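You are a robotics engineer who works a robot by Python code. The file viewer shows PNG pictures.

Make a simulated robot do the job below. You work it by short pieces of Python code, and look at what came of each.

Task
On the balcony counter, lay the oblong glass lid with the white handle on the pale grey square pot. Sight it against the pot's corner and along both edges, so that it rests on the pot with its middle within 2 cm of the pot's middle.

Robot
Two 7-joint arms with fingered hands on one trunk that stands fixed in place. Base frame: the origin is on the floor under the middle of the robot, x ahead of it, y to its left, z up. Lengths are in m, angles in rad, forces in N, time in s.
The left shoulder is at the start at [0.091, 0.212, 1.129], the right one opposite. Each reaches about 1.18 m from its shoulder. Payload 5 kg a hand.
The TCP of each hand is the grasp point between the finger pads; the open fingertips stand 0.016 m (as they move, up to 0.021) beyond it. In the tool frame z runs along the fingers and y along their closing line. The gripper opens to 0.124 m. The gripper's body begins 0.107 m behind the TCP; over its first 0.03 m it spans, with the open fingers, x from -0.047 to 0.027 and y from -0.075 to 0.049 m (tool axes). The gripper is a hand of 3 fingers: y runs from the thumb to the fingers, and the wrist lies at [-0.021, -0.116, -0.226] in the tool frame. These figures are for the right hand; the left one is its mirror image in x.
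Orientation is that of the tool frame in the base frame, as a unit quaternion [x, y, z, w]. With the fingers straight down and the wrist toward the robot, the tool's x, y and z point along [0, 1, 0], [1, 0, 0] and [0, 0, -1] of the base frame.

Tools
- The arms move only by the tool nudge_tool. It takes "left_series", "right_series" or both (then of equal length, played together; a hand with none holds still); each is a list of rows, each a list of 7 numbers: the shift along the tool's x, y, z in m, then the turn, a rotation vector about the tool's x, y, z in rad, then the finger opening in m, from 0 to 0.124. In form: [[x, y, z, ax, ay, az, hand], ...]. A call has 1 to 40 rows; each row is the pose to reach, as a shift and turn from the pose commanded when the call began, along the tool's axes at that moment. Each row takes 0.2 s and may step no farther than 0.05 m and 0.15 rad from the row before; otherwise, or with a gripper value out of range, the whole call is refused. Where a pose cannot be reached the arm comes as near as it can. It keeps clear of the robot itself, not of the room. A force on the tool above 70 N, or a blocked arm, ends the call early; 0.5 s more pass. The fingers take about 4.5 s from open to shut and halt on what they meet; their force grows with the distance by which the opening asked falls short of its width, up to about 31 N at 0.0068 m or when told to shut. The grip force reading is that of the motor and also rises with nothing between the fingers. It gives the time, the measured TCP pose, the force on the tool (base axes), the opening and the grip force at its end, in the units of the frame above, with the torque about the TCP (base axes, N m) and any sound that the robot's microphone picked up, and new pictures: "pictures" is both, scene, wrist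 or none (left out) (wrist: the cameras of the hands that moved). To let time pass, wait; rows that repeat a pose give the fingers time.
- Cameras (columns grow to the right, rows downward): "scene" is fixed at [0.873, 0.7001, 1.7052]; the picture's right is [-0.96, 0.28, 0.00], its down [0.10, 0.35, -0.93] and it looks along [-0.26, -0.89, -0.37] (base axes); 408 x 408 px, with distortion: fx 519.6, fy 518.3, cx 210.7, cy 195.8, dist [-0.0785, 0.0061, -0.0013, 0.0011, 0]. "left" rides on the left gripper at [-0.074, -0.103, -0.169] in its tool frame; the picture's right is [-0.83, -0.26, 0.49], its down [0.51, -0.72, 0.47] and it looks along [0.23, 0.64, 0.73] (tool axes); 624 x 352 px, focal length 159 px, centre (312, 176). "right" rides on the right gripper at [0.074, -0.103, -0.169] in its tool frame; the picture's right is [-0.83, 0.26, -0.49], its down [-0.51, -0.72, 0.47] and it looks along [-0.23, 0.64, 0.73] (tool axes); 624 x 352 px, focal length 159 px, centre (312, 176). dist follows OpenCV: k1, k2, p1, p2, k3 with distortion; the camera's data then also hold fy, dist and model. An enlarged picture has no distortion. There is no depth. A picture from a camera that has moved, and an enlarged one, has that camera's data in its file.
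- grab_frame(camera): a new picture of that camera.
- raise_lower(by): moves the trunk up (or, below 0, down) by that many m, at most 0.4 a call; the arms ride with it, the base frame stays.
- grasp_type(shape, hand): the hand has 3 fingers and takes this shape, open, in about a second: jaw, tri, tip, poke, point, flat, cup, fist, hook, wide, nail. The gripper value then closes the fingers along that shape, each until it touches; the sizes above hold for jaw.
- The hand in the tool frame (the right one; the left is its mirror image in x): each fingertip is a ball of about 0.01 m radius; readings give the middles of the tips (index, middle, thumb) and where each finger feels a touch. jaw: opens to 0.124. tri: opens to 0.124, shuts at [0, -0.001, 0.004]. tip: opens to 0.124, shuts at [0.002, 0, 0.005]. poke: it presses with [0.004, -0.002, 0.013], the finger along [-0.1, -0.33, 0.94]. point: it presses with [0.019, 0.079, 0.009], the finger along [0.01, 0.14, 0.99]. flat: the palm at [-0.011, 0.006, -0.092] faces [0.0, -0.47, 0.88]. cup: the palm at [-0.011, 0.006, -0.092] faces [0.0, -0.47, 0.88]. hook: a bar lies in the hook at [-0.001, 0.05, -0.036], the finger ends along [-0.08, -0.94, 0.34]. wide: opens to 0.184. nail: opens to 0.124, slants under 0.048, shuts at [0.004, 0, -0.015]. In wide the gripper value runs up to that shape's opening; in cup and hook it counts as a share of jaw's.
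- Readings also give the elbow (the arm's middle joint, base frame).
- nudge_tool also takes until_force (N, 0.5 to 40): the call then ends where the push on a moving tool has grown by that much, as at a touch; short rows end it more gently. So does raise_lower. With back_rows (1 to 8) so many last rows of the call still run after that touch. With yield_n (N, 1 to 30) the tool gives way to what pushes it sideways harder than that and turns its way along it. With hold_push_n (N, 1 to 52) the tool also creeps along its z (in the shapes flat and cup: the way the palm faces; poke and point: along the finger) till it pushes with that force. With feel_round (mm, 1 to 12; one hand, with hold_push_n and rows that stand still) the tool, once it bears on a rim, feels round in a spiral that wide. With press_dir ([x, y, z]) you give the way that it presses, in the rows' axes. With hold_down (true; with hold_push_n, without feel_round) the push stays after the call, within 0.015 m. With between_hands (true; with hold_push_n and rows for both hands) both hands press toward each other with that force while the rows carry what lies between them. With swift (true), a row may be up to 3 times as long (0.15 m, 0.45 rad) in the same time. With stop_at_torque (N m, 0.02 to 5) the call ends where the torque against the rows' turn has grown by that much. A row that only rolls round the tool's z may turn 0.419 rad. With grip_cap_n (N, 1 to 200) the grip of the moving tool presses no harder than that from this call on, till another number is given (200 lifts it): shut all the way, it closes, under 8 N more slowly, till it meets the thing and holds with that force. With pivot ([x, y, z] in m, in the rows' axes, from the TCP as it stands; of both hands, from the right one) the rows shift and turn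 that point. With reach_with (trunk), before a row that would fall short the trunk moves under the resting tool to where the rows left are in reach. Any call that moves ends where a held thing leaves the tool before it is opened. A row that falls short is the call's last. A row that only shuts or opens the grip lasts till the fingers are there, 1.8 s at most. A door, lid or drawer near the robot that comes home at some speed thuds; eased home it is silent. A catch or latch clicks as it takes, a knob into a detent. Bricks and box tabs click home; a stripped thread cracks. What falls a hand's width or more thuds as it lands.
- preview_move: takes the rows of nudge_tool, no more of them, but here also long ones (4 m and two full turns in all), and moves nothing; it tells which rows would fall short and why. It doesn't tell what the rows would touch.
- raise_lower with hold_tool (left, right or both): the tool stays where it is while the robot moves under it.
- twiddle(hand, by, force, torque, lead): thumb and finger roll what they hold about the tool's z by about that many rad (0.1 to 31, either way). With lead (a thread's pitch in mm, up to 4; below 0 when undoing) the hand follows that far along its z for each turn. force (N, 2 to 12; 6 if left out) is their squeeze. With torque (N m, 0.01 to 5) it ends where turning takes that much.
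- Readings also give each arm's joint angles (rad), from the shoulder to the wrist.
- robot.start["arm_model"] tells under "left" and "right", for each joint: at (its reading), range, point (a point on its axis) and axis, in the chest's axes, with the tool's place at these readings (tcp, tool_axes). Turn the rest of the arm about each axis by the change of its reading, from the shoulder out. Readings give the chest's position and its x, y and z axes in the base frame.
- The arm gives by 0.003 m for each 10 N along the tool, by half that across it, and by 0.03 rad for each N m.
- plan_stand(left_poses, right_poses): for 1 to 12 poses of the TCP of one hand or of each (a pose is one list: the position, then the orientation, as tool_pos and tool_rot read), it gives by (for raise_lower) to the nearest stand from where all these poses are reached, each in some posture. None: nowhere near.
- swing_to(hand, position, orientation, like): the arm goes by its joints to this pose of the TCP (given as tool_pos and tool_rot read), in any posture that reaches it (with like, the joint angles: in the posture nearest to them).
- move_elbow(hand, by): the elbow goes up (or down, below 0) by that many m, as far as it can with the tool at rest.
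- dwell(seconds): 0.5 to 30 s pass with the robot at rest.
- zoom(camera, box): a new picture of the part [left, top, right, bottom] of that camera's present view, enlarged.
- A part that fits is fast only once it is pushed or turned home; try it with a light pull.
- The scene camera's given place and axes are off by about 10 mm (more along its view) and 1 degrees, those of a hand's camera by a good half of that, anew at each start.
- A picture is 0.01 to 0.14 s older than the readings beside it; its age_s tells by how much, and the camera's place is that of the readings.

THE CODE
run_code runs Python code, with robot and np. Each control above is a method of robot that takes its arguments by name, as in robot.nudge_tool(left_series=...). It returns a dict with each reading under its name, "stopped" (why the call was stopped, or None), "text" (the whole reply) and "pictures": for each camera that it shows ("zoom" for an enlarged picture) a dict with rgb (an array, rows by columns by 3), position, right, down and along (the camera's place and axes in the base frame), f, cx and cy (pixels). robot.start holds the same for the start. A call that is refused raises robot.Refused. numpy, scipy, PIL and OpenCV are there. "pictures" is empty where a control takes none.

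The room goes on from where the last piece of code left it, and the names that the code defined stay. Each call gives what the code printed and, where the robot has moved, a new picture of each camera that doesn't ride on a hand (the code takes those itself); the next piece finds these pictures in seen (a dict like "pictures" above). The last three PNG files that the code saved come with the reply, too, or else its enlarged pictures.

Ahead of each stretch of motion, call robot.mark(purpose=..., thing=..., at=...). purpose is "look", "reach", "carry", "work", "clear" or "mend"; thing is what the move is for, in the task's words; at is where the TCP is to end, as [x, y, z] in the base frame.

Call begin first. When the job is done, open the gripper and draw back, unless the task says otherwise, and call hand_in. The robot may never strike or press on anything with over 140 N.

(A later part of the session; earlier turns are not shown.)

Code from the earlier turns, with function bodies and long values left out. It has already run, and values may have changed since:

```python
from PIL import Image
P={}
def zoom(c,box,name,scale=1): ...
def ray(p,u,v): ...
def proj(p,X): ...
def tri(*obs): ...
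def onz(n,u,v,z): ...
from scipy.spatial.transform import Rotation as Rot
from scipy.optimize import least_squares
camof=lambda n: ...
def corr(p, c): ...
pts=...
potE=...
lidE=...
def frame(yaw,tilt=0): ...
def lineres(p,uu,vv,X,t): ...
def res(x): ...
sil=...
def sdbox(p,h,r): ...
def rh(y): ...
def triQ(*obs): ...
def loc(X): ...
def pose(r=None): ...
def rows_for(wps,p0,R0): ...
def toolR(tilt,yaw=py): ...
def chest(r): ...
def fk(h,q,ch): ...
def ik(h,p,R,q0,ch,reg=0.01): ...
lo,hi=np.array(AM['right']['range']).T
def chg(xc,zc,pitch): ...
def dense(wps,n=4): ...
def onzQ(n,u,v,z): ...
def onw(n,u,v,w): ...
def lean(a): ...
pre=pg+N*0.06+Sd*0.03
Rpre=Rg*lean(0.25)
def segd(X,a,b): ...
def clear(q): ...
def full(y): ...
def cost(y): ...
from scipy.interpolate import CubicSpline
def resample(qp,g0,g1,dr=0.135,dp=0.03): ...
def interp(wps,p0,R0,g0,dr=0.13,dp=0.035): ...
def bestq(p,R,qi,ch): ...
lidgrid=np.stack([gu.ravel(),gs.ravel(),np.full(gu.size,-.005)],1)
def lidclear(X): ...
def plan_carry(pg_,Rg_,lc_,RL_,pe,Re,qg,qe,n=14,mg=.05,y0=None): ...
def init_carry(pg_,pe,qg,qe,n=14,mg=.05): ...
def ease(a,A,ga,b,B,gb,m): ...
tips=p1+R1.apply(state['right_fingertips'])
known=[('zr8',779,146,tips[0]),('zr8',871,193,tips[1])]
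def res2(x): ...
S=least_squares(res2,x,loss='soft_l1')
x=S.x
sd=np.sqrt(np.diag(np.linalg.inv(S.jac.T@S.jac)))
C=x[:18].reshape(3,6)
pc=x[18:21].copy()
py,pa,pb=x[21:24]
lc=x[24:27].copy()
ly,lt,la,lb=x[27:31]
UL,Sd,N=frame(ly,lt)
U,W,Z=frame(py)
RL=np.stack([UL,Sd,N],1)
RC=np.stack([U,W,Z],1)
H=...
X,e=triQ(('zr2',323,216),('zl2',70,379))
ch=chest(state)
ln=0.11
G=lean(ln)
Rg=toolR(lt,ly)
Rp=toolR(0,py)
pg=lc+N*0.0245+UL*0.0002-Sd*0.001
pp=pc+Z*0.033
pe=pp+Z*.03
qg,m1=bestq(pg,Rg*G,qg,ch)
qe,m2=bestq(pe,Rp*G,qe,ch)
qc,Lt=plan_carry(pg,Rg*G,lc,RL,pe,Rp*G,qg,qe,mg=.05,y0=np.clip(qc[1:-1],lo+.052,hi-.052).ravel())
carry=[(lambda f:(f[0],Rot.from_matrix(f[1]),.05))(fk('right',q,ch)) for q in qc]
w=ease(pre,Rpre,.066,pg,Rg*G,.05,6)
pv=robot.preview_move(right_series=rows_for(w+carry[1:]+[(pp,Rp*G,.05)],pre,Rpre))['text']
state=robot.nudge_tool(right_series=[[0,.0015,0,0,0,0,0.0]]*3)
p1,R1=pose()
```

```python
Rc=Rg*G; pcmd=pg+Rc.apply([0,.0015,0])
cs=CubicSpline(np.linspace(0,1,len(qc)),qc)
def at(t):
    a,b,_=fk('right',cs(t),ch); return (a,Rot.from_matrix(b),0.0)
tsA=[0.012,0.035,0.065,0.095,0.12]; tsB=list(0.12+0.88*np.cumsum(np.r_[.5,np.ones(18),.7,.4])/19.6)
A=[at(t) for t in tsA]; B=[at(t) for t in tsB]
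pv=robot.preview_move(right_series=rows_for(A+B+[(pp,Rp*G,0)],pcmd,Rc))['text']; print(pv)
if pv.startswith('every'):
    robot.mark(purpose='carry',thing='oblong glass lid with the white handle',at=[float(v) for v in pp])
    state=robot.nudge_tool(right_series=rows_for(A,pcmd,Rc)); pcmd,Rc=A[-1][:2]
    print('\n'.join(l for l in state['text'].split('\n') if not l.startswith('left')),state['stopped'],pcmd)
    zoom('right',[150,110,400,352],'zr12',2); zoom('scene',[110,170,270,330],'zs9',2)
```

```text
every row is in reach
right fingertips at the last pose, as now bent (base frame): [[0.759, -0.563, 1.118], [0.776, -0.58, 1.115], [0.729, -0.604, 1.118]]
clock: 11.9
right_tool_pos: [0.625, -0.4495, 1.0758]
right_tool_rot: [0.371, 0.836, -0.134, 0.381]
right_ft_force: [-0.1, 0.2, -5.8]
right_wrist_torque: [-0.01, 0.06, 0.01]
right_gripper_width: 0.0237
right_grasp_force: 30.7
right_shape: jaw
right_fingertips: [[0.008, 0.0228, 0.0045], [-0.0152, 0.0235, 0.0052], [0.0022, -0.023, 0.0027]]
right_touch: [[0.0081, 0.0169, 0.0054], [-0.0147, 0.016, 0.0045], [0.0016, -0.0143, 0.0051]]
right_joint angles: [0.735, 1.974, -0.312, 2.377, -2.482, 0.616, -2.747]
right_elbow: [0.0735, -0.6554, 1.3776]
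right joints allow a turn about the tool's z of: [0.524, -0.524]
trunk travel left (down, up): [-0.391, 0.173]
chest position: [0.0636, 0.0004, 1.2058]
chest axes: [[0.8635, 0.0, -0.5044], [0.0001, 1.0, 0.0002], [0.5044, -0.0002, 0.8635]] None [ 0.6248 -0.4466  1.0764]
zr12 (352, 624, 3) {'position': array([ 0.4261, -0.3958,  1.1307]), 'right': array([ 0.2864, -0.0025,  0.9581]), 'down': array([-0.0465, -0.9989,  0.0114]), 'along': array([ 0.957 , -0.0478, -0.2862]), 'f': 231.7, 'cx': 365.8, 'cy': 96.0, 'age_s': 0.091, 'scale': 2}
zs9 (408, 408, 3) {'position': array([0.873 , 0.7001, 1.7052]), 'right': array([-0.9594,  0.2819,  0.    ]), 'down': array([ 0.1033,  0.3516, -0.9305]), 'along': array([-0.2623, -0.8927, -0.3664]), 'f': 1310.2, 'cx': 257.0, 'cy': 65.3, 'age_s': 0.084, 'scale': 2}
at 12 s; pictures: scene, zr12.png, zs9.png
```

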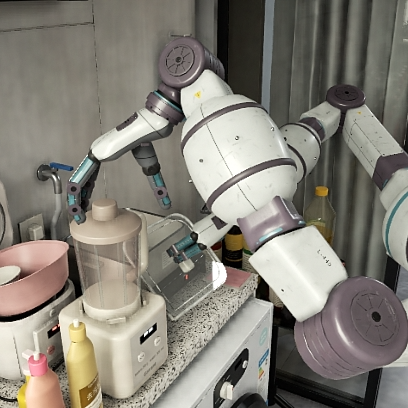

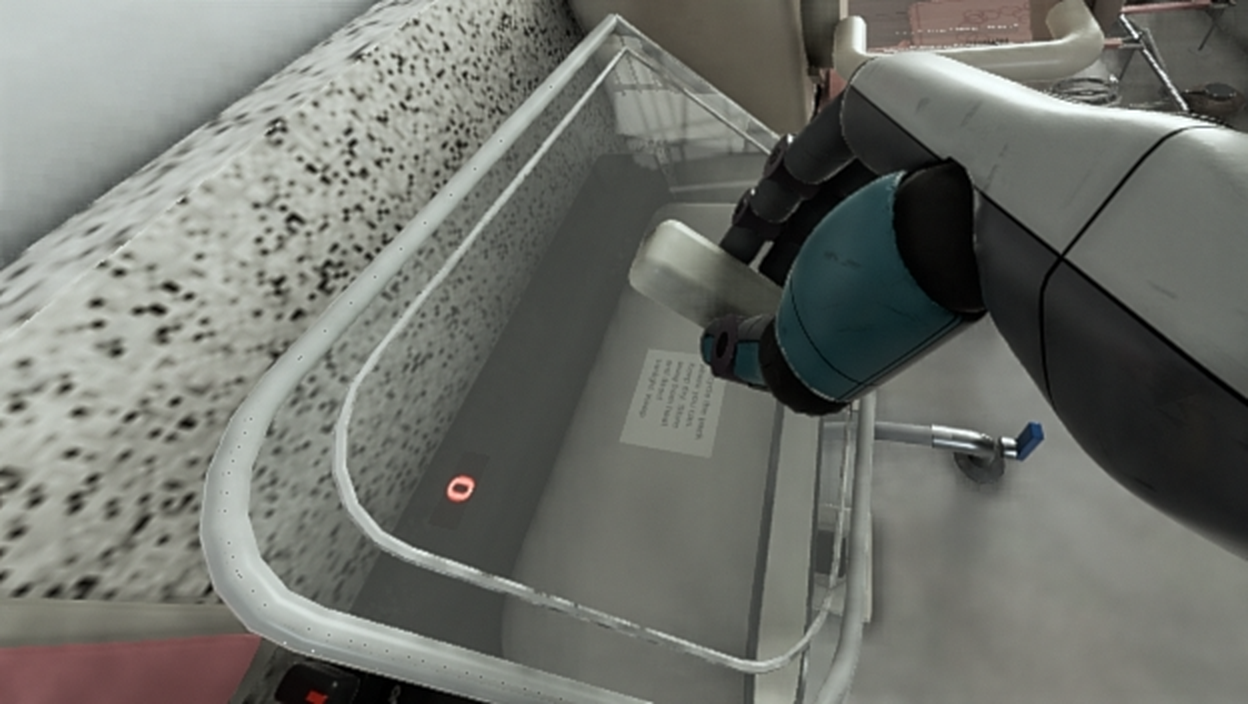

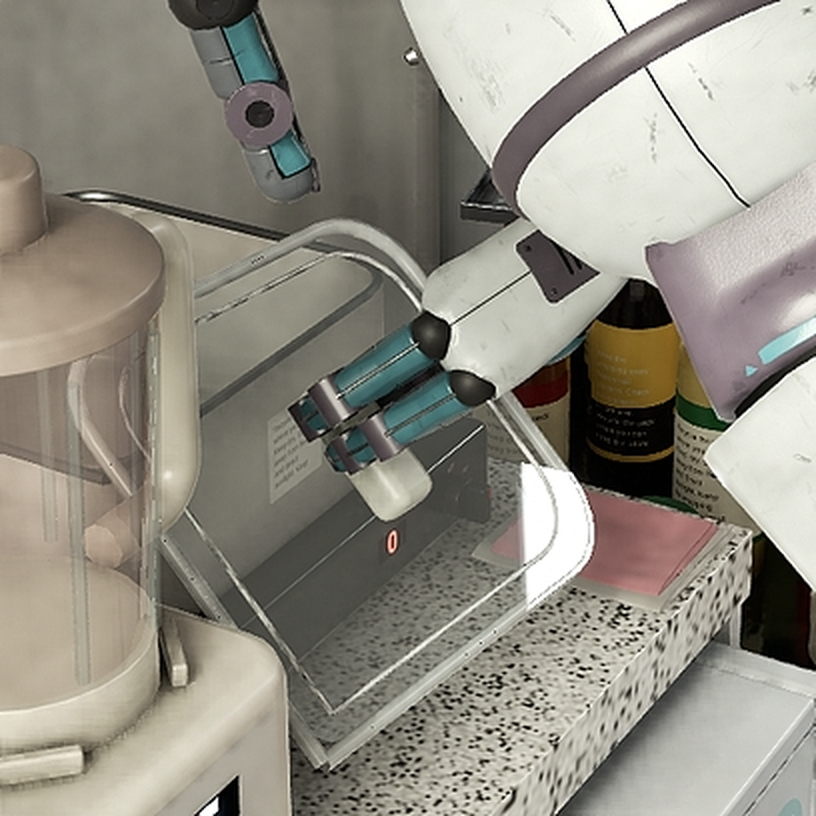

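```python
def fitlid(E,corner,c0,R0m):
    def f(y):
        c=c0+y[:3]; M=Rot.from_rotvec(y[3:]).as_matrix()@R0m; u,s,n_=M.T
        L={'bot':(c-lb*s,u),'top':(c+lb*s,u),'left':(c+la*u,s),'right':(c-la*u,s),
           'ibot':(c-.0998*s+.004*n_,u),'itop':(c+.0998*s+.004*n_,u),'ileft':(c+.1162*u+.004*n_,s),'iright':(c-.1162*u+.004*n_,s)}
        r=[lineres(corr(P[n],C[camof(n)]),a,b,*L[k])*1000 for k in E for n,a,b in E[k]]
        for n,a,b in corner:
            o,d=ray(corr(P[n],C[camof(n)]),a,b); r+=list(np.cross(d,c+M@[.116,-.0998,.004]-o)*1000)
        return np.array(r)
    s=least_squares(f,np.zeros(6),loss='soft_l1'); print('res',s.fun.round(1))
    return c0+s.x[:3],Rot.from_rotvec(s.x[3:]).as_matrix()@R0m
E={'bot':[('zr12',560,72),('zr12',470,170),('zr12',300,360),('zs9',370,730),('zs9',490,638)],'right':[('zr12',320,643),('zr12',520,690),('zs9',505,410),('zs9',530,445)],
 'top':[('zr12',864,440),('zr12',858,560),('zs9',215,283),('zs9',280,248)],'left':[('zs9',195,570),('zs9',295,722)],
 'ibot':[('zr12',550,143),('zr12',400,325),('zs9',450,623)],'iright':[('zr12',450,568),('zr12',700,653)],'itop':[('zr12',846,480),('zs9',260,287)],'ileft':[('zr12',720,115),('zs9',270,620)]}
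c1,M1=fitlid(E,[('zr12',625,48),('zs9',334,712)],lc+Z*.04,RL)
p1,R1=pose()
def inhand(c,M,p,R):
    Mt=R.as_matrix().T@M; Rl=Rot.from_matrix(np.stack([-Mt[:,1],Mt[:,0],-Mt[:,2]],1))
    return R.inv().apply(c-p),Mt,Rl.inv()
ct,Mt,G1=inhand(c1,M1,p1,R1)
print(loc(c1),RC.T@M1,ct,'tool rel. lid',G1.as_rotvec())
print('tips',(p1+R1.apply(state['right_fingertips'])-c1)@M1,lidclear(c1+lidgrid@M1.T))
zoom('right',[250,140,370,260],'zr13',2);zoom('left',[500,120,624,330],'zl4',2)
```

```text
res [ 2.4  2.   0.7 -0.1  0.3 -2.5 -0.7  0.5  0.3  1.3 -1.1  2.2  0.3 -0.4
  0.8 -1.1 -0.7 -2.6  0.8  1.3 -0.8 -0.  -0.  -0.3  0.2 -0.2  0.2  1.8
 -0.1 -0.4]
[ 0.0091 -0.1709  1.0508] [[ 0.9959 -0.0796 -0.0436]
 [ 0.0256  0.707  -0.7068]
 [ 0.0871  0.7027  0.7061]] [ 0.0108 -0.0025  0.0251] tool rel. lid [ 0.0194 -0.0471 -0.0208]
tips [[ 0.0257  0.0013  0.0202]
 [ 0.0269  0.0245  0.0205]
 [-0.0199  0.008   0.0232]] [-0.0026  0.061   0.0358  0.0534  0.0377  0.229 ]
zr13 (352, 624, 3) {'position': array([ 0.4261, -0.3958,  1.1307]), 'right': array([ 0.2864, -0.0025,  0.9581]), 'down': array([-0.0465, -0.9989,  0.0114]), 'along': array([ 0.957 , -0.0478, -0.2862]), 'f': 467.3, 'cx': 317.9, 'cy': 105.6, 'age_s': 0.091, 'scale': 2}
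zl4 (352, 624, 3) {'position': array([ 0.6984, -0.1763,  1.5357]), 'right': array([-0.2623, -0.8295, -0.493 ]), 'down': array([-0.7219,  0.5077, -0.4703]), 'along': array([ 0.6404,  0.2326, -0.732 ]), 'f': 267.0, 'cx': 101.0, 'cy': 93.9, 'age_s': 0.093, 'scale': 2}
at 12 s; pictures: zr13.png, zl4.png
```

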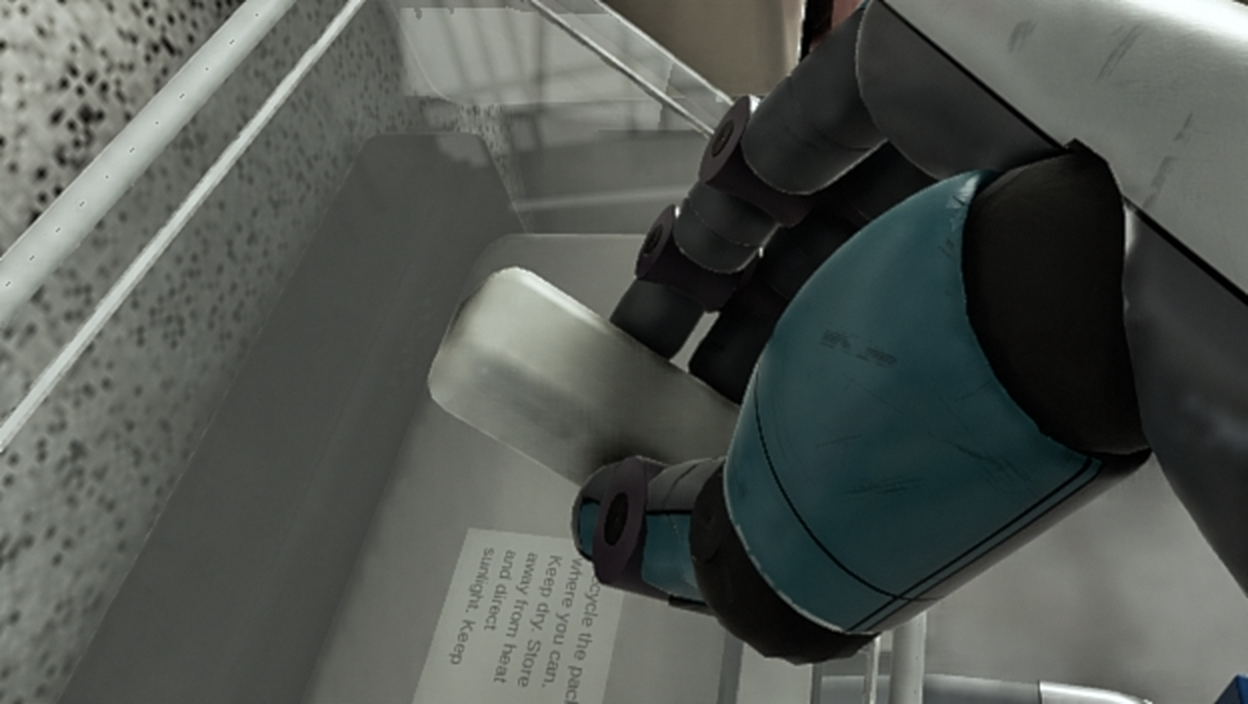

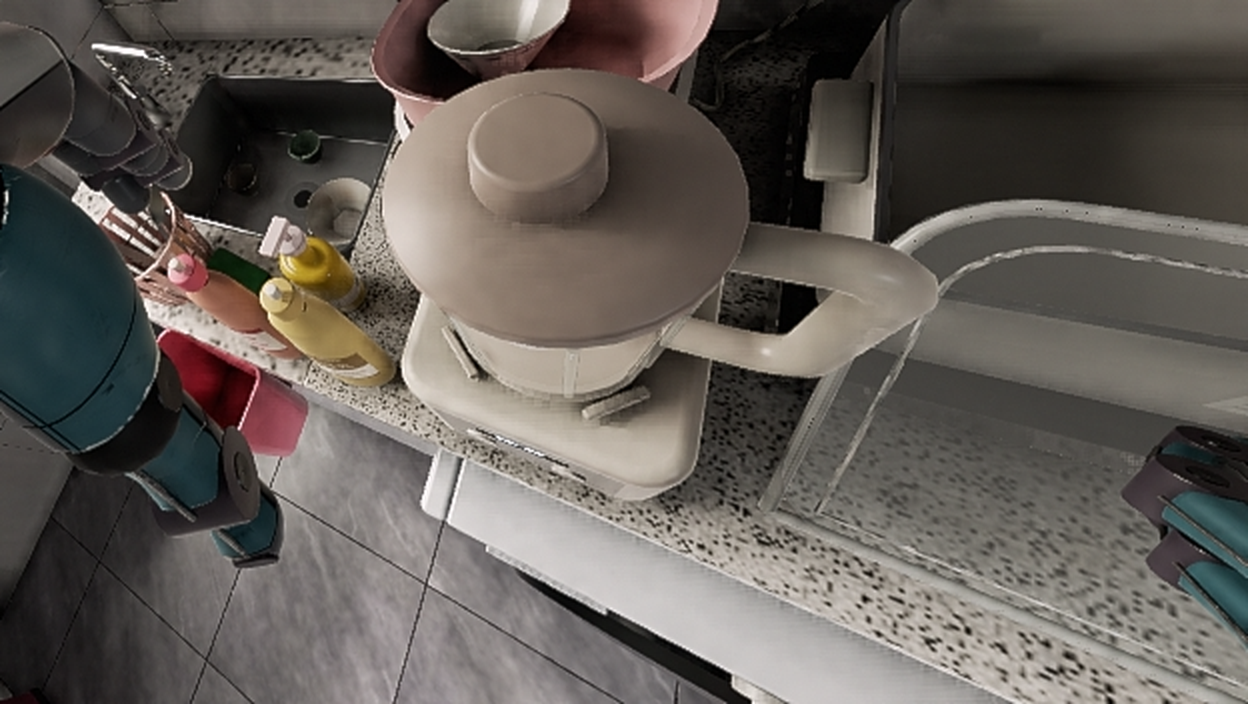

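```python
# shots: per-shot small offsets for the right camera
shot={'zr8':1,'zr9':1,'zr10':2,'zr11':3,'zr12':4,'zr13':4}
lid0={k:list(v) for k,v in lidE.items()}
lid0['ibot']=[('zr2',383,390),('zr2',470,590),('zl2',500,527),('zl2',1000,695),('zs4',240,570),('zs4',420,397),('zr9',400,47),('zr9',325,160),('zr8',300,90),('zr8',60,432),('zr10',300,170),('zr10',60,510)]
lid0['iright']=[('zr4',700,298),('zr4',880,197),('zr9',450,432),('zr9',750,537),('zs2',560,130),('zs2',680,370)]
lid0['itop']=[('zr3',598,360),('zs3',440,383),('zl3',1100,610),('zr9',1003,300)]
lid0['ileft']=[('zr3',200,387),('zr3',360,272),('zl2',130,262)]
E['ileft']+=[('zl4',870,412),('zr13',600,55)]; E['itop']+=[('zl4',1200,265)]; E['top']+=[('zl4',1200,226)]; E['left']+=[('zl4',805,440)]; E['bot']+=[('zl4',1000,610),('zr13',180,92)]; E['ibot']+=[('zr13',300,70),('zr13',60,375)]
cor=[[('zr2',323,216),('zl2',70,379)],[('zr12',625,48),('zs9',334,712),('zl4',818,514)]]
sils=[dict(sil),{'zr13':[(560,285),(700,380),(512,267),(470,298),(428,382),(445,410),(550,472)]}]
sils[0]['zr10']=[(600,308),(720,368),(548,285),(500,330),(473,398),(490,432),(620,490)]
pts2=[list(p) for p in pts if p[0]!=('zr2',323,216)]
pts2[0]+=[('zr11',485,541),('zr12',460,489)]; pts2[1]+=[('zr11',696,388),('zr12',648,350),('zl4',1207,407)]; pts2[2]+=[('zr11',771,527),('zr12',711,457)]; pts2[-1]+=[('zr11',664,496),('zr12',620,440)]
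potE['front']+=[('zr11',849,430),('zr11',831,650),('zr12',772,450),('zr12',755,640)] if ('zr11',849,430) not in potE['front'] else []
def cams(x):
    C=x[:18].reshape(3,6); D=x[45:60].reshape(5,3); Q={}
    for n in P:
        q=corr(P[n],C[camof(n)])
        if camof(n)==2: q['position']=q['position']+D[shot.get(n,0)]
        Q[n]=q
    return Q
def lidres(Q,c,M,E,cor,sil,dim):
    la,lb,ia,ib,inn,hn,hu,hs,hh,hr=dim; u,s,n_=M.T
    L={'bot':(c-lb*s,u),'top':(c+lb*s,u),'left':(c+la*u,s),'right':(c-la*u,s),'ibot':(c-ib*s+inn*n_,u),'itop':(c+ib*s+inn*n_,u),'ileft':(c+ia*u+inn*n_,s),'iright':(c-ia*u+inn*n_,s)}
    r=[lineres(Q[n],a,b,*L[k])*(1500 if k[0]=='i' else 800) for k in E for n,a,b in E[k]]
    for n,a,b in cor:
        o,d=ray(Q[n],a,b); r+=list(np.cross(d,c+M@[ia,-ib,inn]-o)*1000)
    hc=c+hn*n_
    for n in sil:
        for a,b in sil[n]:
            o,d=ray(Q[n],a,b); t=(hc-o)@d+np.linspace(-.05,.05,201)
            r.append(sdbox((o+t[:,None]*d-hc)@M,np.array([hu,hs,hh]),hr).min()*1500)
    return r
def res3(x):
    C=x[:18].reshape(3,6); pc=x[18:21]; py,pa,pb=x[21:24]; Q=cams(x); r=list(x[45:60]/.0012)
    for i,(sp,sr) in enumerate([(0.007,0.012),(0.004,0.007),(0.004,0.007)]): r+=list(C[i,:3]/sp)+list(C[i,3:]/sr)
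    for ob in pts2:
        A=np.zeros((3,3));b=np.zeros(3);R=[]
        for n,u,v in ob:
            o,d=ray(Q[n],u,v); M=np.eye(3)-np.outer(d,d);A+=M;b+=M@o;R.append((o,M))
        X=np.linalg.solve(A,b)
        for o,M in R: r+=list(M@(X-o)/0.0007)
    u,w,_=frame(py); L={'front':(pc-pb*w,u),'back':(pc+pb*w,u),'left':(pc+pa*u,w),'right':(pc-pa*u,w)}
    r+=[lineres(Q[n],a,b,*L[k])/0.001 for k in potE for n,a,b in potE[k]]
    for n,u,v,X in known:
        o,d=ray(Q[n],u,v); r+=list(np.cross(d,X-o)/0.0015)
    dim=x[29:39]
    r+=lidres(Q,x[24:27],np.stack(frame(x[27],x[28]),1),lid0,cor[0],sils[0],dim)
    r+=lidres(Q,x[39:42],Rot.from_rotvec(x[42:45]).as_matrix()@M1,E,cor[1],sils[1],dim)
    return np.array(r)
x3=np.r_[x,.116,.0998,.004,.018,.015,.039,.012,.006,c1,0,0,0,np.zeros(15)]
S=least_squares(res3,x3,loss='soft_l1',max_nfev=25); x3=S.x
print(x3[:18].reshape(3,6),'\npot',x3[18:24],'\nlid',x3[24:29],'\ndim',x3[29:39],'\nD',x3[45:].reshape(5,3),S.fun.std(),np.abs(S.fun).max())
c1b=x3[39:42]; M1b=Rot.from_rotvec(x3[42:45]).as_matrix()@M1
for pp_,RR in [(p1,R1),(pcmd,Rc)]:
    ct,Mt,G1=inhand(c1b,M1b,pp_,RR); print(ct,G1.as_rotvec(),'\ntips',(pp_+RR.apply(state['right_fingertips'])-c1b)@M1b)
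pcn=x3[18:21]; Un,Wn,_=frame(x3[21])
for c_,M_ in [(x3[24:27],np.stack(frame(x3[27],x3[28]),1)),(c1b,M1b)]:
    print('pot front rim in lid frame',(np.array([pcn-x3[23]*Wn+k*Un for k in [-.11,0,.137]])-c_)@M_)
```

```text
[[-0.0046  0.0001 -0.0021 -0.0056 -0.0044 -0.0079]
 [ 0.0046 -0.0006  0.0013  0.0029 -0.0082 -0.0091]
 [-0.0001 -0.0017 -0.0011  0.0008  0.0002  0.0088]] 
pot [ 0.7456 -0.5863  1.0875  0.7889  0.1377  0.1181] 
lid [ 0.6528 -0.4502  1.021   0.7853  1.0417] 
dim [0.1342 0.1151 0.115  0.0986 0.0048 0.0181 0.0158 0.0396 0.0125 0.0077] 
D [[ 0.0002 -0.0004 -0.0004]
 [-0.0008  0.0007  0.0006]
 [-0.0004  0.0003 -0.0005]
 [ 0.     -0.0002 -0.0001]
 [ 0.0005 -0.0005 -0.    ]] 0.764661418634708 5.901561821403416
[ 0.01   -0.0016  0.0251] [-0.0002 -0.0679 -0.0135] 
tips [[ 0.0244  0.0003  0.0207]
 [ 0.0255  0.0235  0.0216]
 [-0.0213  0.0066  0.0229]]
[ 0.0088 -0.0036  0.0271] [-0.0046 -0.0643 -0.0156] 
tips [[ 0.0263 -0.0011  0.0228]
 [ 0.0274  0.0221  0.0236]
 [-0.0194  0.0053  0.0247]]
pot front rim in lid frame [[-0.141   0.0797 -0.0045]
 [-0.031   0.0795 -0.0042]
 [ 0.106   0.0792 -0.0038]]
pot front rim in lid frame [[-0.1168  0.0714 -0.007 ]
 [-0.0071  0.0632 -0.0096]
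 [ 0.1294  0.0531 -0.0129]]
at 12 s; pictures: none, as the robot has not moved
```

```python
import cv2
state=robot.dwell(seconds=1.0)
def show(s): print('\n'.join(l for l in s['text'].split('\n') if not l.startswith(('left','chest','trunk'))),s['stopped'])
show(state)
zoom('right',[250,140,370,260],'zr14',2)
a=P['zr13']['rgb'].mean(2); b=P['zr14']['rgb'].mean(2)
Image.fromarray(np.stack([a,b,b],2).astype('uint8')).resize((1248,704),Image.LANCZOS).save('diff.png')
```

```text
clock: 12.9
right_tool_pos: [0.6246, -0.4495, 1.0763]
right_tool_rot: [0.37, 0.837, -0.133, 0.381]
right_ft_force: [0.6, -0.4, -5.6]
right_mean force: [-0.09, 0.39, -5.72]
right_wrist_torque: [0.04, 0.07, 0.02]
right_gripper_width: 0.0237
right_grasp_force: 31.2
right_shape: jaw
right_fingertips: [[0.008, 0.0228, 0.0045], [-0.0152, 0.0235, 0.0052], [0.0011, -0.0231, 0.0035]]
right_touch: [[0.0079, 0.0174, 0.0049], [-0.0151, 0.015, 0.0052], [0.0003, -0.0146, 0.0041]]
right_joint angles: [0.738, 1.976, -0.316, 2.377, -2.48, 0.613, -2.747]
right_elbow: [0.0745, -0.6554, 1.3778] None
zr14 (352, 624, 3) {'position': array([ 0.4272, -0.3964,  1.1298]), 'right': array([ 0.2866, -0.002 ,  0.958 ]), 'down': array([-0.0456, -0.9989,  0.0115]), 'along': array([ 0.957 , -0.047 , -0.2864]), 'f': 467.3, 'cx': 317.9, 'cy': 105.6, 'age_s': 0.088, 'scale': 2}
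at 13 s; pictures: scene, zr14.png, diff.png
```

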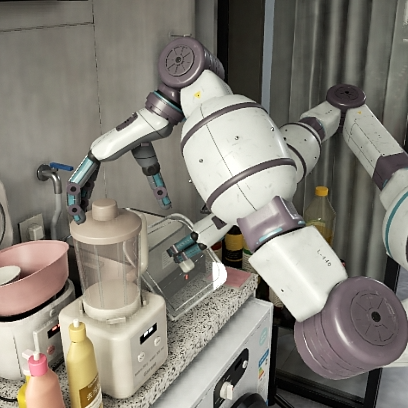

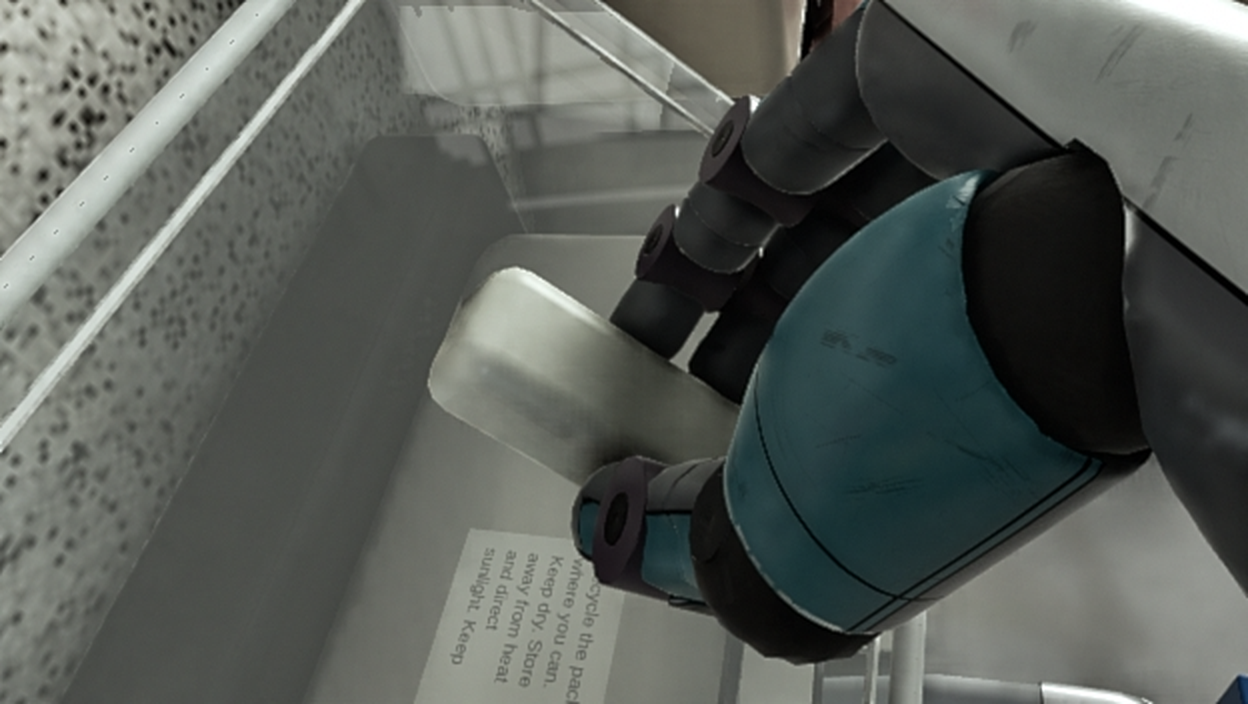

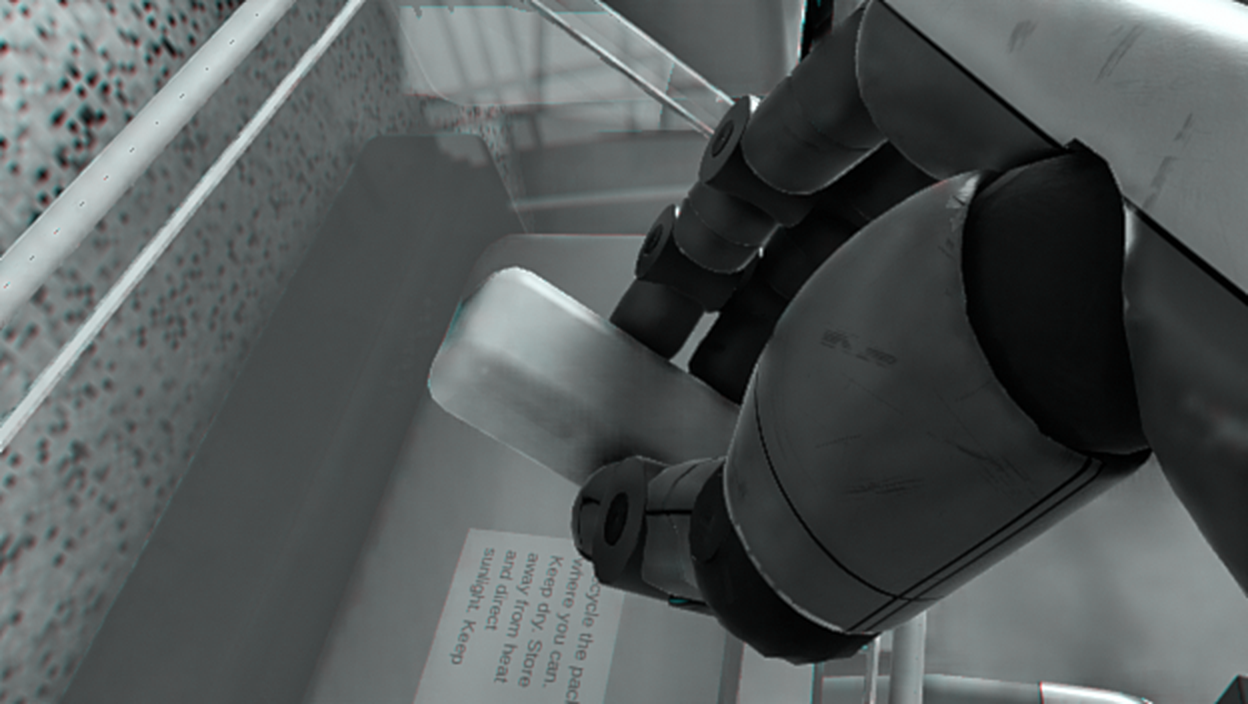

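```python
C=x3[:18].reshape(3,6); pc=x3[18:21].copy(); py,pa,pb=x3[21:24]; dim=x3[29:39]; la,lb=dim[:2]
py=0.787; U,W,Z=frame(py); RC=np.stack([U,W,Z],1); Rp=toolR(0,py); ch=chest(state)
pm=(p1+pcmd)/2
ct,Mt,G1=inhand(c1b,M1b,pm,Rc)
Re=Rp*G1; pp=pc+Z*0.007-Re.apply(ct); pe=pp+Z*0.022
qn,e=ik('right',pcmd,Rc,np.array(state['right_joint angles']),ch); qe,m2=bestq(pe,Re,qe,ch); print(e,qe,m2,pp)
n=12
def init2():
    ys=[]
    for t in np.linspace(0,1,n+1)[1:-1]:
        ys.append(cs(.12+.88*t)+(1-t)*(qn-cs(.12))+t*(qe-cs(1)))
    return np.clip(ys,lo+.036,hi-.036).ravel()
qc2,Lt=plan_carry(pm,Rc,c1b,M1b,pe,Re,qn,qe,n=n,mg=.035,y0=init2())
for q in qc2:
    a,b,pt=fk('right',q,ch); print(q.round(2),loc(a).round(3),'y',(b[:,1]@RC).round(2),lidclear(a+Lt@b.T).round(3),pt[3].round(2))
cs2=CubicSpline(np.linspace(0,1,len(qc2)),qc2)
st=np.r_[.3,.65,np.ones(18),.7,.45,.2]
B=[(lambda f:(f[0],Rot.from_matrix(f[1]),0.0))(fk('right',cs2(t),ch)) for t in np.cumsum(st)/st.sum()]
print(robot.preview_move(right_series=rows_for(B+[(pp,Re,0),(pp-Z*.006,Re,0),(pp+Z*.05,Re,0),(pp+Z*.1-W*.02,Re,0)],pcmd,Rc))['text'])
```

```text
2.491912943838637e-06 [ 0.0169  2.5218 -0.2754  1.2977 -2.8186 -0.9874 -1.5927] 0.04378430276273007 [ 0.7529 -0.5898  1.1212]
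[ 0.74  1.98 -0.31  2.38 -2.48  0.61 -2.75] [ 0.014 -0.184  1.076] y [1.   0.02 0.06] [-0.     0.062  0.041  0.055  0.035  0.226] [ 0.08 -0.66  1.38]
[ 0.77  2.1  -0.37  2.36 -2.47  0.47 -2.62] [ 0.003 -0.182  1.1  ] y [0.99 0.03 0.11] [0.007 0.07  0.062 0.042 0.04  0.22 ] [ 0.06 -0.63  1.43]
[ 0.79  2.21 -0.42  2.33 -2.5   0.31 -2.5 ] [-0.007 -0.177  1.123] y [0.99 0.03 0.15] [0.017 0.075 0.082 0.034 0.047 0.214] [ 0.04 -0.6   1.47]
[ 0.79  2.3  -0.45  2.28 -2.55  0.15 -2.37] [-0.016 -0.169  1.143] y [0.98 0.02 0.19] [0.023 0.078 0.101 0.033 0.055 0.205] [ 0.03 -0.58  1.5 ]
[ 0.77  2.37 -0.48  2.21 -2.6  -0.02 -2.24] [-0.023 -0.158  1.159] y [0.98 0.01 0.22] [0.025 0.076 0.12  0.036 0.061 0.193] [ 0.03 -0.56  1.52]
[ 0.73  2.4  -0.49  2.12 -2.67 -0.18 -2.11] [-0.027 -0.142  1.171] y [ 0.97 -0.    0.24] [0.025 0.07  0.136 0.04  0.067 0.177] [ 0.04 -0.55  1.54]
[ 0.67  2.42 -0.47  2.01 -2.73 -0.34 -2.  ] [-0.029 -0.124  1.179] y [ 0.97 -0.02  0.24] [0.025 0.063 0.152 0.043 0.073 0.158] [ 0.07 -0.54  1.54]
[ 0.58  2.42 -0.45  1.89 -2.77 -0.48 -1.9 ] [-0.029 -0.102  1.182] y [ 0.97 -0.02  0.23] [0.025 0.057 0.166 0.044 0.076 0.134] [ 0.09 -0.54  1.55]
[ 0.48  2.43 -0.41  1.77 -2.8  -0.61 -1.81] [-0.028 -0.08   1.182] y [ 0.98 -0.03  0.21] [0.025 0.053 0.178 0.045 0.078 0.112] [ 0.13 -0.53  1.55]
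[ 0.38  2.44 -0.37  1.65 -2.81 -0.73 -1.74] [-0.024 -0.058  1.179] y [ 0.98 -0.02  0.17] [0.025 0.05  0.189 0.044 0.077 0.091] [ 0.17 -0.53  1.54]
[ 0.26  2.46 -0.34  1.53 -2.81 -0.84 -1.69] [-0.018 -0.036  1.172] y [ 0.99 -0.02  0.13] [0.025 0.047 0.196 0.047 0.073 0.071] [ 0.21 -0.52  1.54]
[ 0.14  2.49 -0.3   1.41 -2.82 -0.93 -1.63] [-0.01  -0.014  1.161] y [ 1.   -0.02  0.07] [0.024 0.044 0.201 0.054 0.067 0.051] [ 0.25 -0.51  1.53]
[ 0.02  2.52 -0.28  1.3  -2.82 -0.99 -1.59] [0.003 0.008 1.143] y [ 1.   -0.02  0.  ] [0.017 0.036 0.196 0.065 0.056 0.03 ] [ 0.3  -0.5   1.51]
every row is in reach
right fingertips at the last pose, as now bent (base frame): [[0.75, -0.555, 1.217], [0.767, -0.571, 1.218], [0.723, -0.593, 1.219]]
at 13 s; pictures: scene
```

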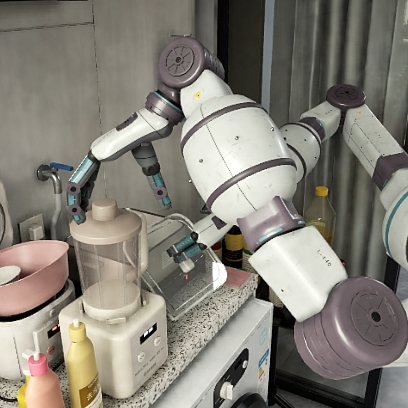

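```python
robot.mark(purpose='carry',thing='oblong glass lid with the white handle',at=[float(v) for v in pp])
state=robot.nudge_tool(right_series=rows_for(B,pcmd,Rc)); pcmd,Rc=B[-1][:2]
show(state); print(pcmd,Rc.as_quat())
zoom('right',[150,100,400,352],'zr15',2); zoom('scene',[85,170,215,300],'zs10',2); zoom('left',[480,90,624,230],'zl5',2)
```

```text
clock: 18.2
right_tool_pos: [0.7544, -0.5886, 1.1426]
right_tool_rot: [0.374, 0.927, -0.009, 0.03]
right_ft_force: [0.2, -0.4, -5.7]
right_wrist_torque: [-0.04, -0.04, 0.01]
right_gripper_width: 0.0241
right_grasp_force: 31.2
right_shape: jaw
right_fingertips: [[0.0087, 0.0214, 0.0056], [-0.0157, 0.0228, 0.0052], [0.0, -0.0225, 0.0024]]
right_touch: [[0.0084, 0.0168, 0.0053], [-0.0151, 0.0157, 0.0048], [-0.0006, -0.016, 0.0045]]
right_joint angles: [-0.003, 2.567, -0.328, 1.295, -2.724, -1.005, -1.648]
right_elbow: [0.3108, -0.4804, 1.523]
right joints allow a turn about the tool's z of: [0.349, -0.698] None
[ 0.7529 -0.5898  1.1432] [ 0.3745  0.9267 -0.0102  0.0306]
zr15 (352, 624, 3) {'position': array([ 0.6204, -0.6056,  1.3067]), 'right': array([ 0.7546, -0.3656,  0.545 ]), 'down': array([-0.1126, -0.8903, -0.4412]), 'along': array([ 0.6466,  0.2715, -0.713 ]), 'f': 222.5, 'cx': 363.7, 'cy': 106.2, 'age_s': 0.108, 'scale': 2}
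zs10 (408, 408, 3) {'position': array([0.873 , 0.7001, 1.7052]), 'right': array([-0.9594,  0.2819,  0.    ]), 'down': array([ 0.1033,  0.3516, -0.9305]), 'along': array([-0.2623, -0.8927, -0.3664]), 'f': 1613.7, 'cx': 394.2, 'cy': 80.5, 'age_s': 0.101, 'scale': 2}
zl5 (352, 624, 3) {'position': array([ 0.6995, -0.1777,  1.5346]), 'right': array([-0.261 , -0.8314, -0.4905]), 'down': array([-0.7218,  0.5055, -0.4727]), 'along': array([ 0.6409,  0.2308, -0.732 ]), 'f': 400.6, 'cx': -160.5, 'cy': 216.2, 'age_s': 0.109, 'scale': 2}
at 18 s; pictures: scene, zr15.png, zs10.png, zl5.png
```

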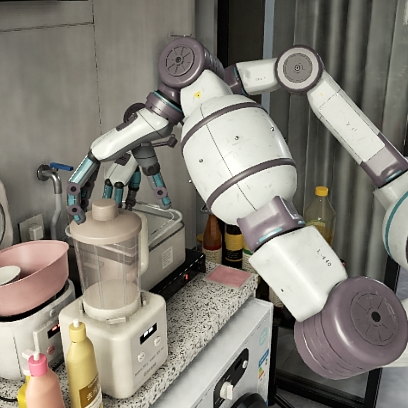

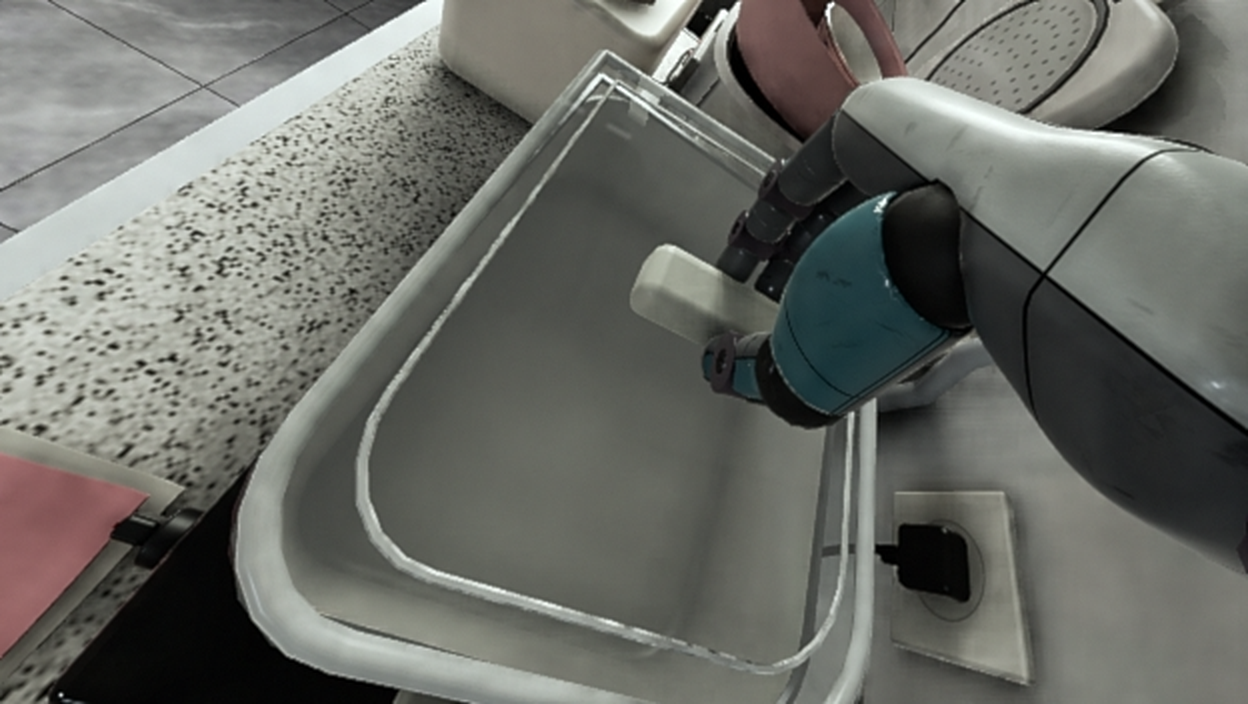

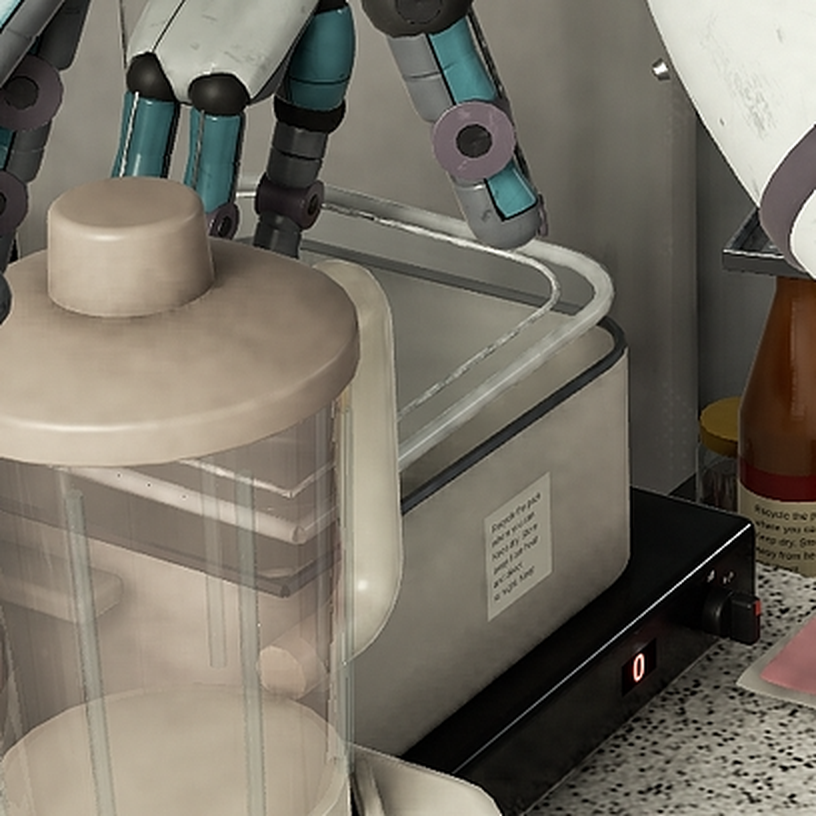

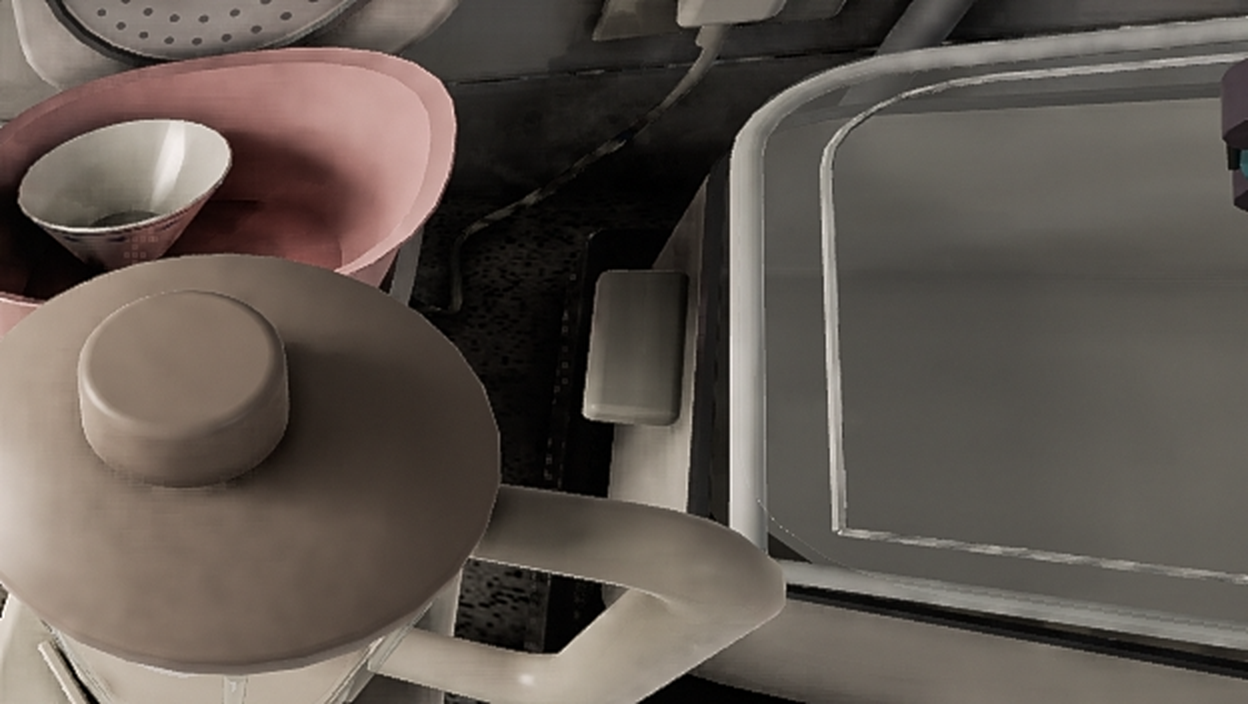

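```python
def fixleft(n):
    for k in ['position','right','down','along']: P[n][k]=P['zl3'][k]
fixleft('zl5')
def fit2(E,cor,c0,M0):
    Q=cams(x3)
    s=least_squares(lambda y:np.array(lidres(Q,c0+y[:3],Rot.from_rotvec(y[3:]).as_matrix()@M0,E,cor,{},dim)),np.zeros(6),loss='soft_l1'); print(s.fun.round(1))
    c=c0+s.x[:3]; M=Rot.from_rotvec(s.x[3:]).as_matrix()@M0
    print('lid rel pot',(c-pc)@RC,'rot about U,W,Z',Rot.from_matrix(M@RC.T).as_rotvec()@RC); return c,M
E2={'ibot':[('zl5',1000,549),('zl5',1240,579),('zr15',540,185),('zr15',420,350),('zs10',450,380)],'ileft':[('zl5',828,220),('zl5',838,480),('zs10',230,476),('zr15',700,140)],
 'itop':[('zl5',1000,78),('zl5',1200,60),('zr15',849,480)],'iright':[('zr15',470,589),('zr15',700,652),('zs10',400,226)],
 'bot':[('zl5',900,588),('zl5',1240,635),('zs10',450,425),('zs10',540,353),('zr15',400,305)],'left':[('zl5',746,220),('zl5',747,480),('zs10',180,498)],'top':[('zl5',950,55),('zl5',1200,30),('zr15',868,480)],'right':[('zr15',420,678),('zs10',400,212)]}
c2,M2=fit2(E2,[('zl5',839,530),('zs10',291,495),('zr15',611,80)],pc+Z*.03,RC)
Q=cams(x3)
print('pot back edge check',[lineres(Q['zr15'],a,b,pc+pb*W,U) for a,b in [(835,450),(812,620)]], 'corner',proj(Q['zs10'],pc+pa*U-pb*W),proj(Q['zr15'],pc+pa*U-pb*W))
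ct2,Mt2,G2=inhand(c2,M2,pcmd,Rc); print(ct,ct2,G2.as_rotvec())
```

```text
[ 0.1  1.8 -0.8 -0.7  0.7 -0.   1.6 -1.4 -1.   0.8  1.3 -0.3 -0.1 -0.1
 -0.  -0.1  0.4  0.1 -0.2 -1.1 -0.3  0.6 -1.6 -0.8 -0.3 -0.4 -0.8 -0.8
 -0.7  1.1 -0.8  1.3  0.3 -0.8 -2.1  0.2 -1.3]
lid rel pot [0.0008 0.001  0.0268] rot about U,W,Z [-0.0518 -0.0215  0.0434]
pot back edge check [np.float64(-0.004789491190275283), np.float64(-0.0024227602705408128)] corner [[287.7984 590.3787]] [[596.6019  72.6607]]
[ 0.0094 -0.0027  0.0262] [ 0.0085 -0.0019  0.0284] [-0.0251 -0.0127  0.0285]
at 18 s; pictures: none, as the robot has not moved
```

```python
shot['zr15']=5
potE['back']+=[('zr15',835,450),('zr15',812,620)]; potE['front']+=[('zs10',420,495),('zs10',580,382),('zl5',900,612)]; potE['left']+=[('zs10',100,545),('zs10',230,577)]; potE['right']+=[('zs10',340,254),('zs10',520,296)]
pts2[0]+=[('zs10',639,667)]; pts2[4]+=[('zr15',184,491)]
print(pts2[4])
def cams(x):
    C=x[:18].reshape(3,6); D=x[45:63].reshape(6,3); Q={}
    for n in P:
        q=corr(P[n],C[camof(n)])
        if camof(n)==2: q['position']=q['position']+D[shot.get(n,0)]
        Q[n]=q
    return Q
cor2=[('zl5',839,530),('zs10',291,495),('zr15',611,80)]
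def res4(x): return np.r_[res3(x),x[60:63]/.0015,lidres(cams(x),x[63:66],Rot.from_rotvec(x[66:69]).as_matrix()@M2,E2,cor2,{},x[29:39])]
S=least_squares(res4,np.r_[x3[:60],0,0,0,c2,0,0,0],loss='soft_l1',max_nfev=25); x3=S.x
print('pot',x3[18:24],'lid0',x3[24:29],'dim',x3[29:39],x3[60:63],S.fun.std())
C=x3[:18].reshape(3,6); pc=x3[18:21].copy(); py,pa,pb=x3[21:24]; dim=x3[29:39]; U,W,Z=frame(py); RC=np.stack([U,W,Z],1); Rp=toolR(0,py)
c2b=x3[63:66]; M2b=Rot.from_rotvec(x3[66:69]).as_matrix()@M2
print('lid rel pot',(c2b-pc)@RC,Rot.from_matrix(M2b@RC.T).as_rotvec()@RC)
ct2,Mt2,G2=inhand(c2b,M2b,pcmd,Rc); Re=Rp*G2; pp=pc+Z*0.007-Re.apply(ct2); print(pp,pp-pcmd)
D1=ease(pcmd,Rc,0,pp+Z*.008,Re,0,5); D2=[(pp+Z*(.008-.002*k),Re,0) for k in range(1,9)]
print(robot.preview_move(right_series=rows_for(D1+D2+[(pp+Z*.05,Re,0),(pp+Z*.1-W*.02,Re,0)],pcmd,Rc))['text'])
```

```text
[('zs4', 456, 234), ('zr4', 693, 466), ('zr9', 173, 563), ('zr15', 184, 491)]
pot [ 0.7477 -0.5874  1.0863  0.7899  0.1381  0.119 ] lid0 [ 0.6536 -0.4502  1.0203  0.7851  1.0415] dim [0.1342 0.1151 0.115  0.0987 0.0043 0.0178 0.0158 0.0396 0.0125 0.0077] [0.0005 0.0016 0.001 ] 0.7858262841859373
lid rel pot [ 0.002  -0.0022  0.0292] [-0.0532 -0.0123  0.0364]
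[ 0.7536 -0.5942  1.1206] [ 0.0007 -0.0045 -0.0226]
every row is in reach
right fingertips at the last pose, as now bent (base frame): [[0.751, -0.56, 1.217], [0.768, -0.577, 1.217], [0.724, -0.597, 1.218]]
at 18 s; pictures: scene
```

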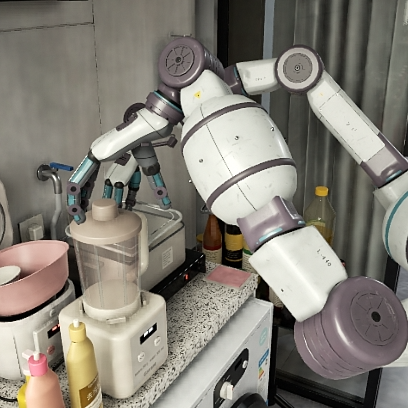

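```python
pp=pp-W*0.001+U*0.0003
D1=ease(pcmd,Rc,0,pp+Z*.008,Re,0,5); D2=[(pp+Z*(.008-.0018*k),Re,0) for k in range(1,10)]
robot.mark(purpose='carry',thing='oblong glass lid with the white handle',at=[float(v) for v in pp])
state=robot.nudge_tool(right_series=rows_for(D1+D2,pcmd,Rc),until_force=5); show(state); print(pp)
zoom('right',[150,100,400,352],'zr16',2); zoom('scene',[85,170,215,300],'zs11',2); zoom('left',[480,90,624,230],'zl6',2)
```

```text
clock: 21.7
right_tool_pos: [0.7539, -0.5949, 1.1185]
right_tool_rot: [0.393, 0.92, 0.004, 0.008]
right_ft_force: [0.0, 0.0, -3.7]
right_wrist_torque: [-0.1, -0.04, -0.05]
right_gripper_width: 0.0247
right_grasp_force: 31.1
right_shape: jaw
right_fingertips: [[0.0087, 0.0214, 0.0056], [-0.0155, 0.0224, 0.0034], [0.0, -0.0225, 0.0024]]
right_touch: [[0.008, 0.0167, 0.0051], [-0.0159, 0.0163, 0.0042], [0.0005, -0.0153, 0.0046]]
right_joint angles: [-0.047, 2.543, -0.323, 1.278, -2.704, -1.009, -1.623]
right_elbow: [0.3231, -0.488, 1.5037]
right joints allow a turn about the tool's z of: [0.524, -0.873]
stopped in row 14 (right hand): the force on the tool changed by as much as was asked; the commanded pose now lies on the row's line, as far along as the tool got stopped in row 14 (right hand): the force on the tool changed by as much as was asked; the commanded pose now lies on the row's line, as far along as the tool got
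[ 0.7531 -0.5933  1.1206]
zr16 (352, 624, 3) {'position': array([ 0.6256, -0.6122,  1.2848]), 'right': array([ 0.7526, -0.4192,  0.5078]), 'down': array([-0.1612, -0.865 , -0.4751]), 'along': array([ 0.6384,  0.2757, -0.7186]), 'f': 222.5, 'cx': 363.7, 'cy': 106.2, 'age_s': 0.078, 'scale': 2}
zs11 (408, 408, 3) {'position': array([0.873 , 0.7001, 1.7052]), 'right': array([-0.9594,  0.2819,  0.    ]), 'down': array([ 0.1033,  0.3516, -0.9305]), 'along': array([-0.2623, -0.8927, -0.3664]), 'f': 1613.7, 'cx': 394.2, 'cy': 80.5, 'age_s': 0.105, 'scale': 2}
zl6 (352, 624, 3) {'position': array([ 0.6995, -0.1774,  1.5346]), 'right': array([-0.2609, -0.8314, -0.4904]), 'down': array([-0.7219,  0.5054, -0.4726]), 'along': array([ 0.6408,  0.2308, -0.7322]), 'f': 400.6, 'cx': -160.5, 'cy': 216.2, 'age_s': 0.08, 'scale': 2}
at 22 s; pictures: scene, zr16.png, zs11.png, zl6.png
```

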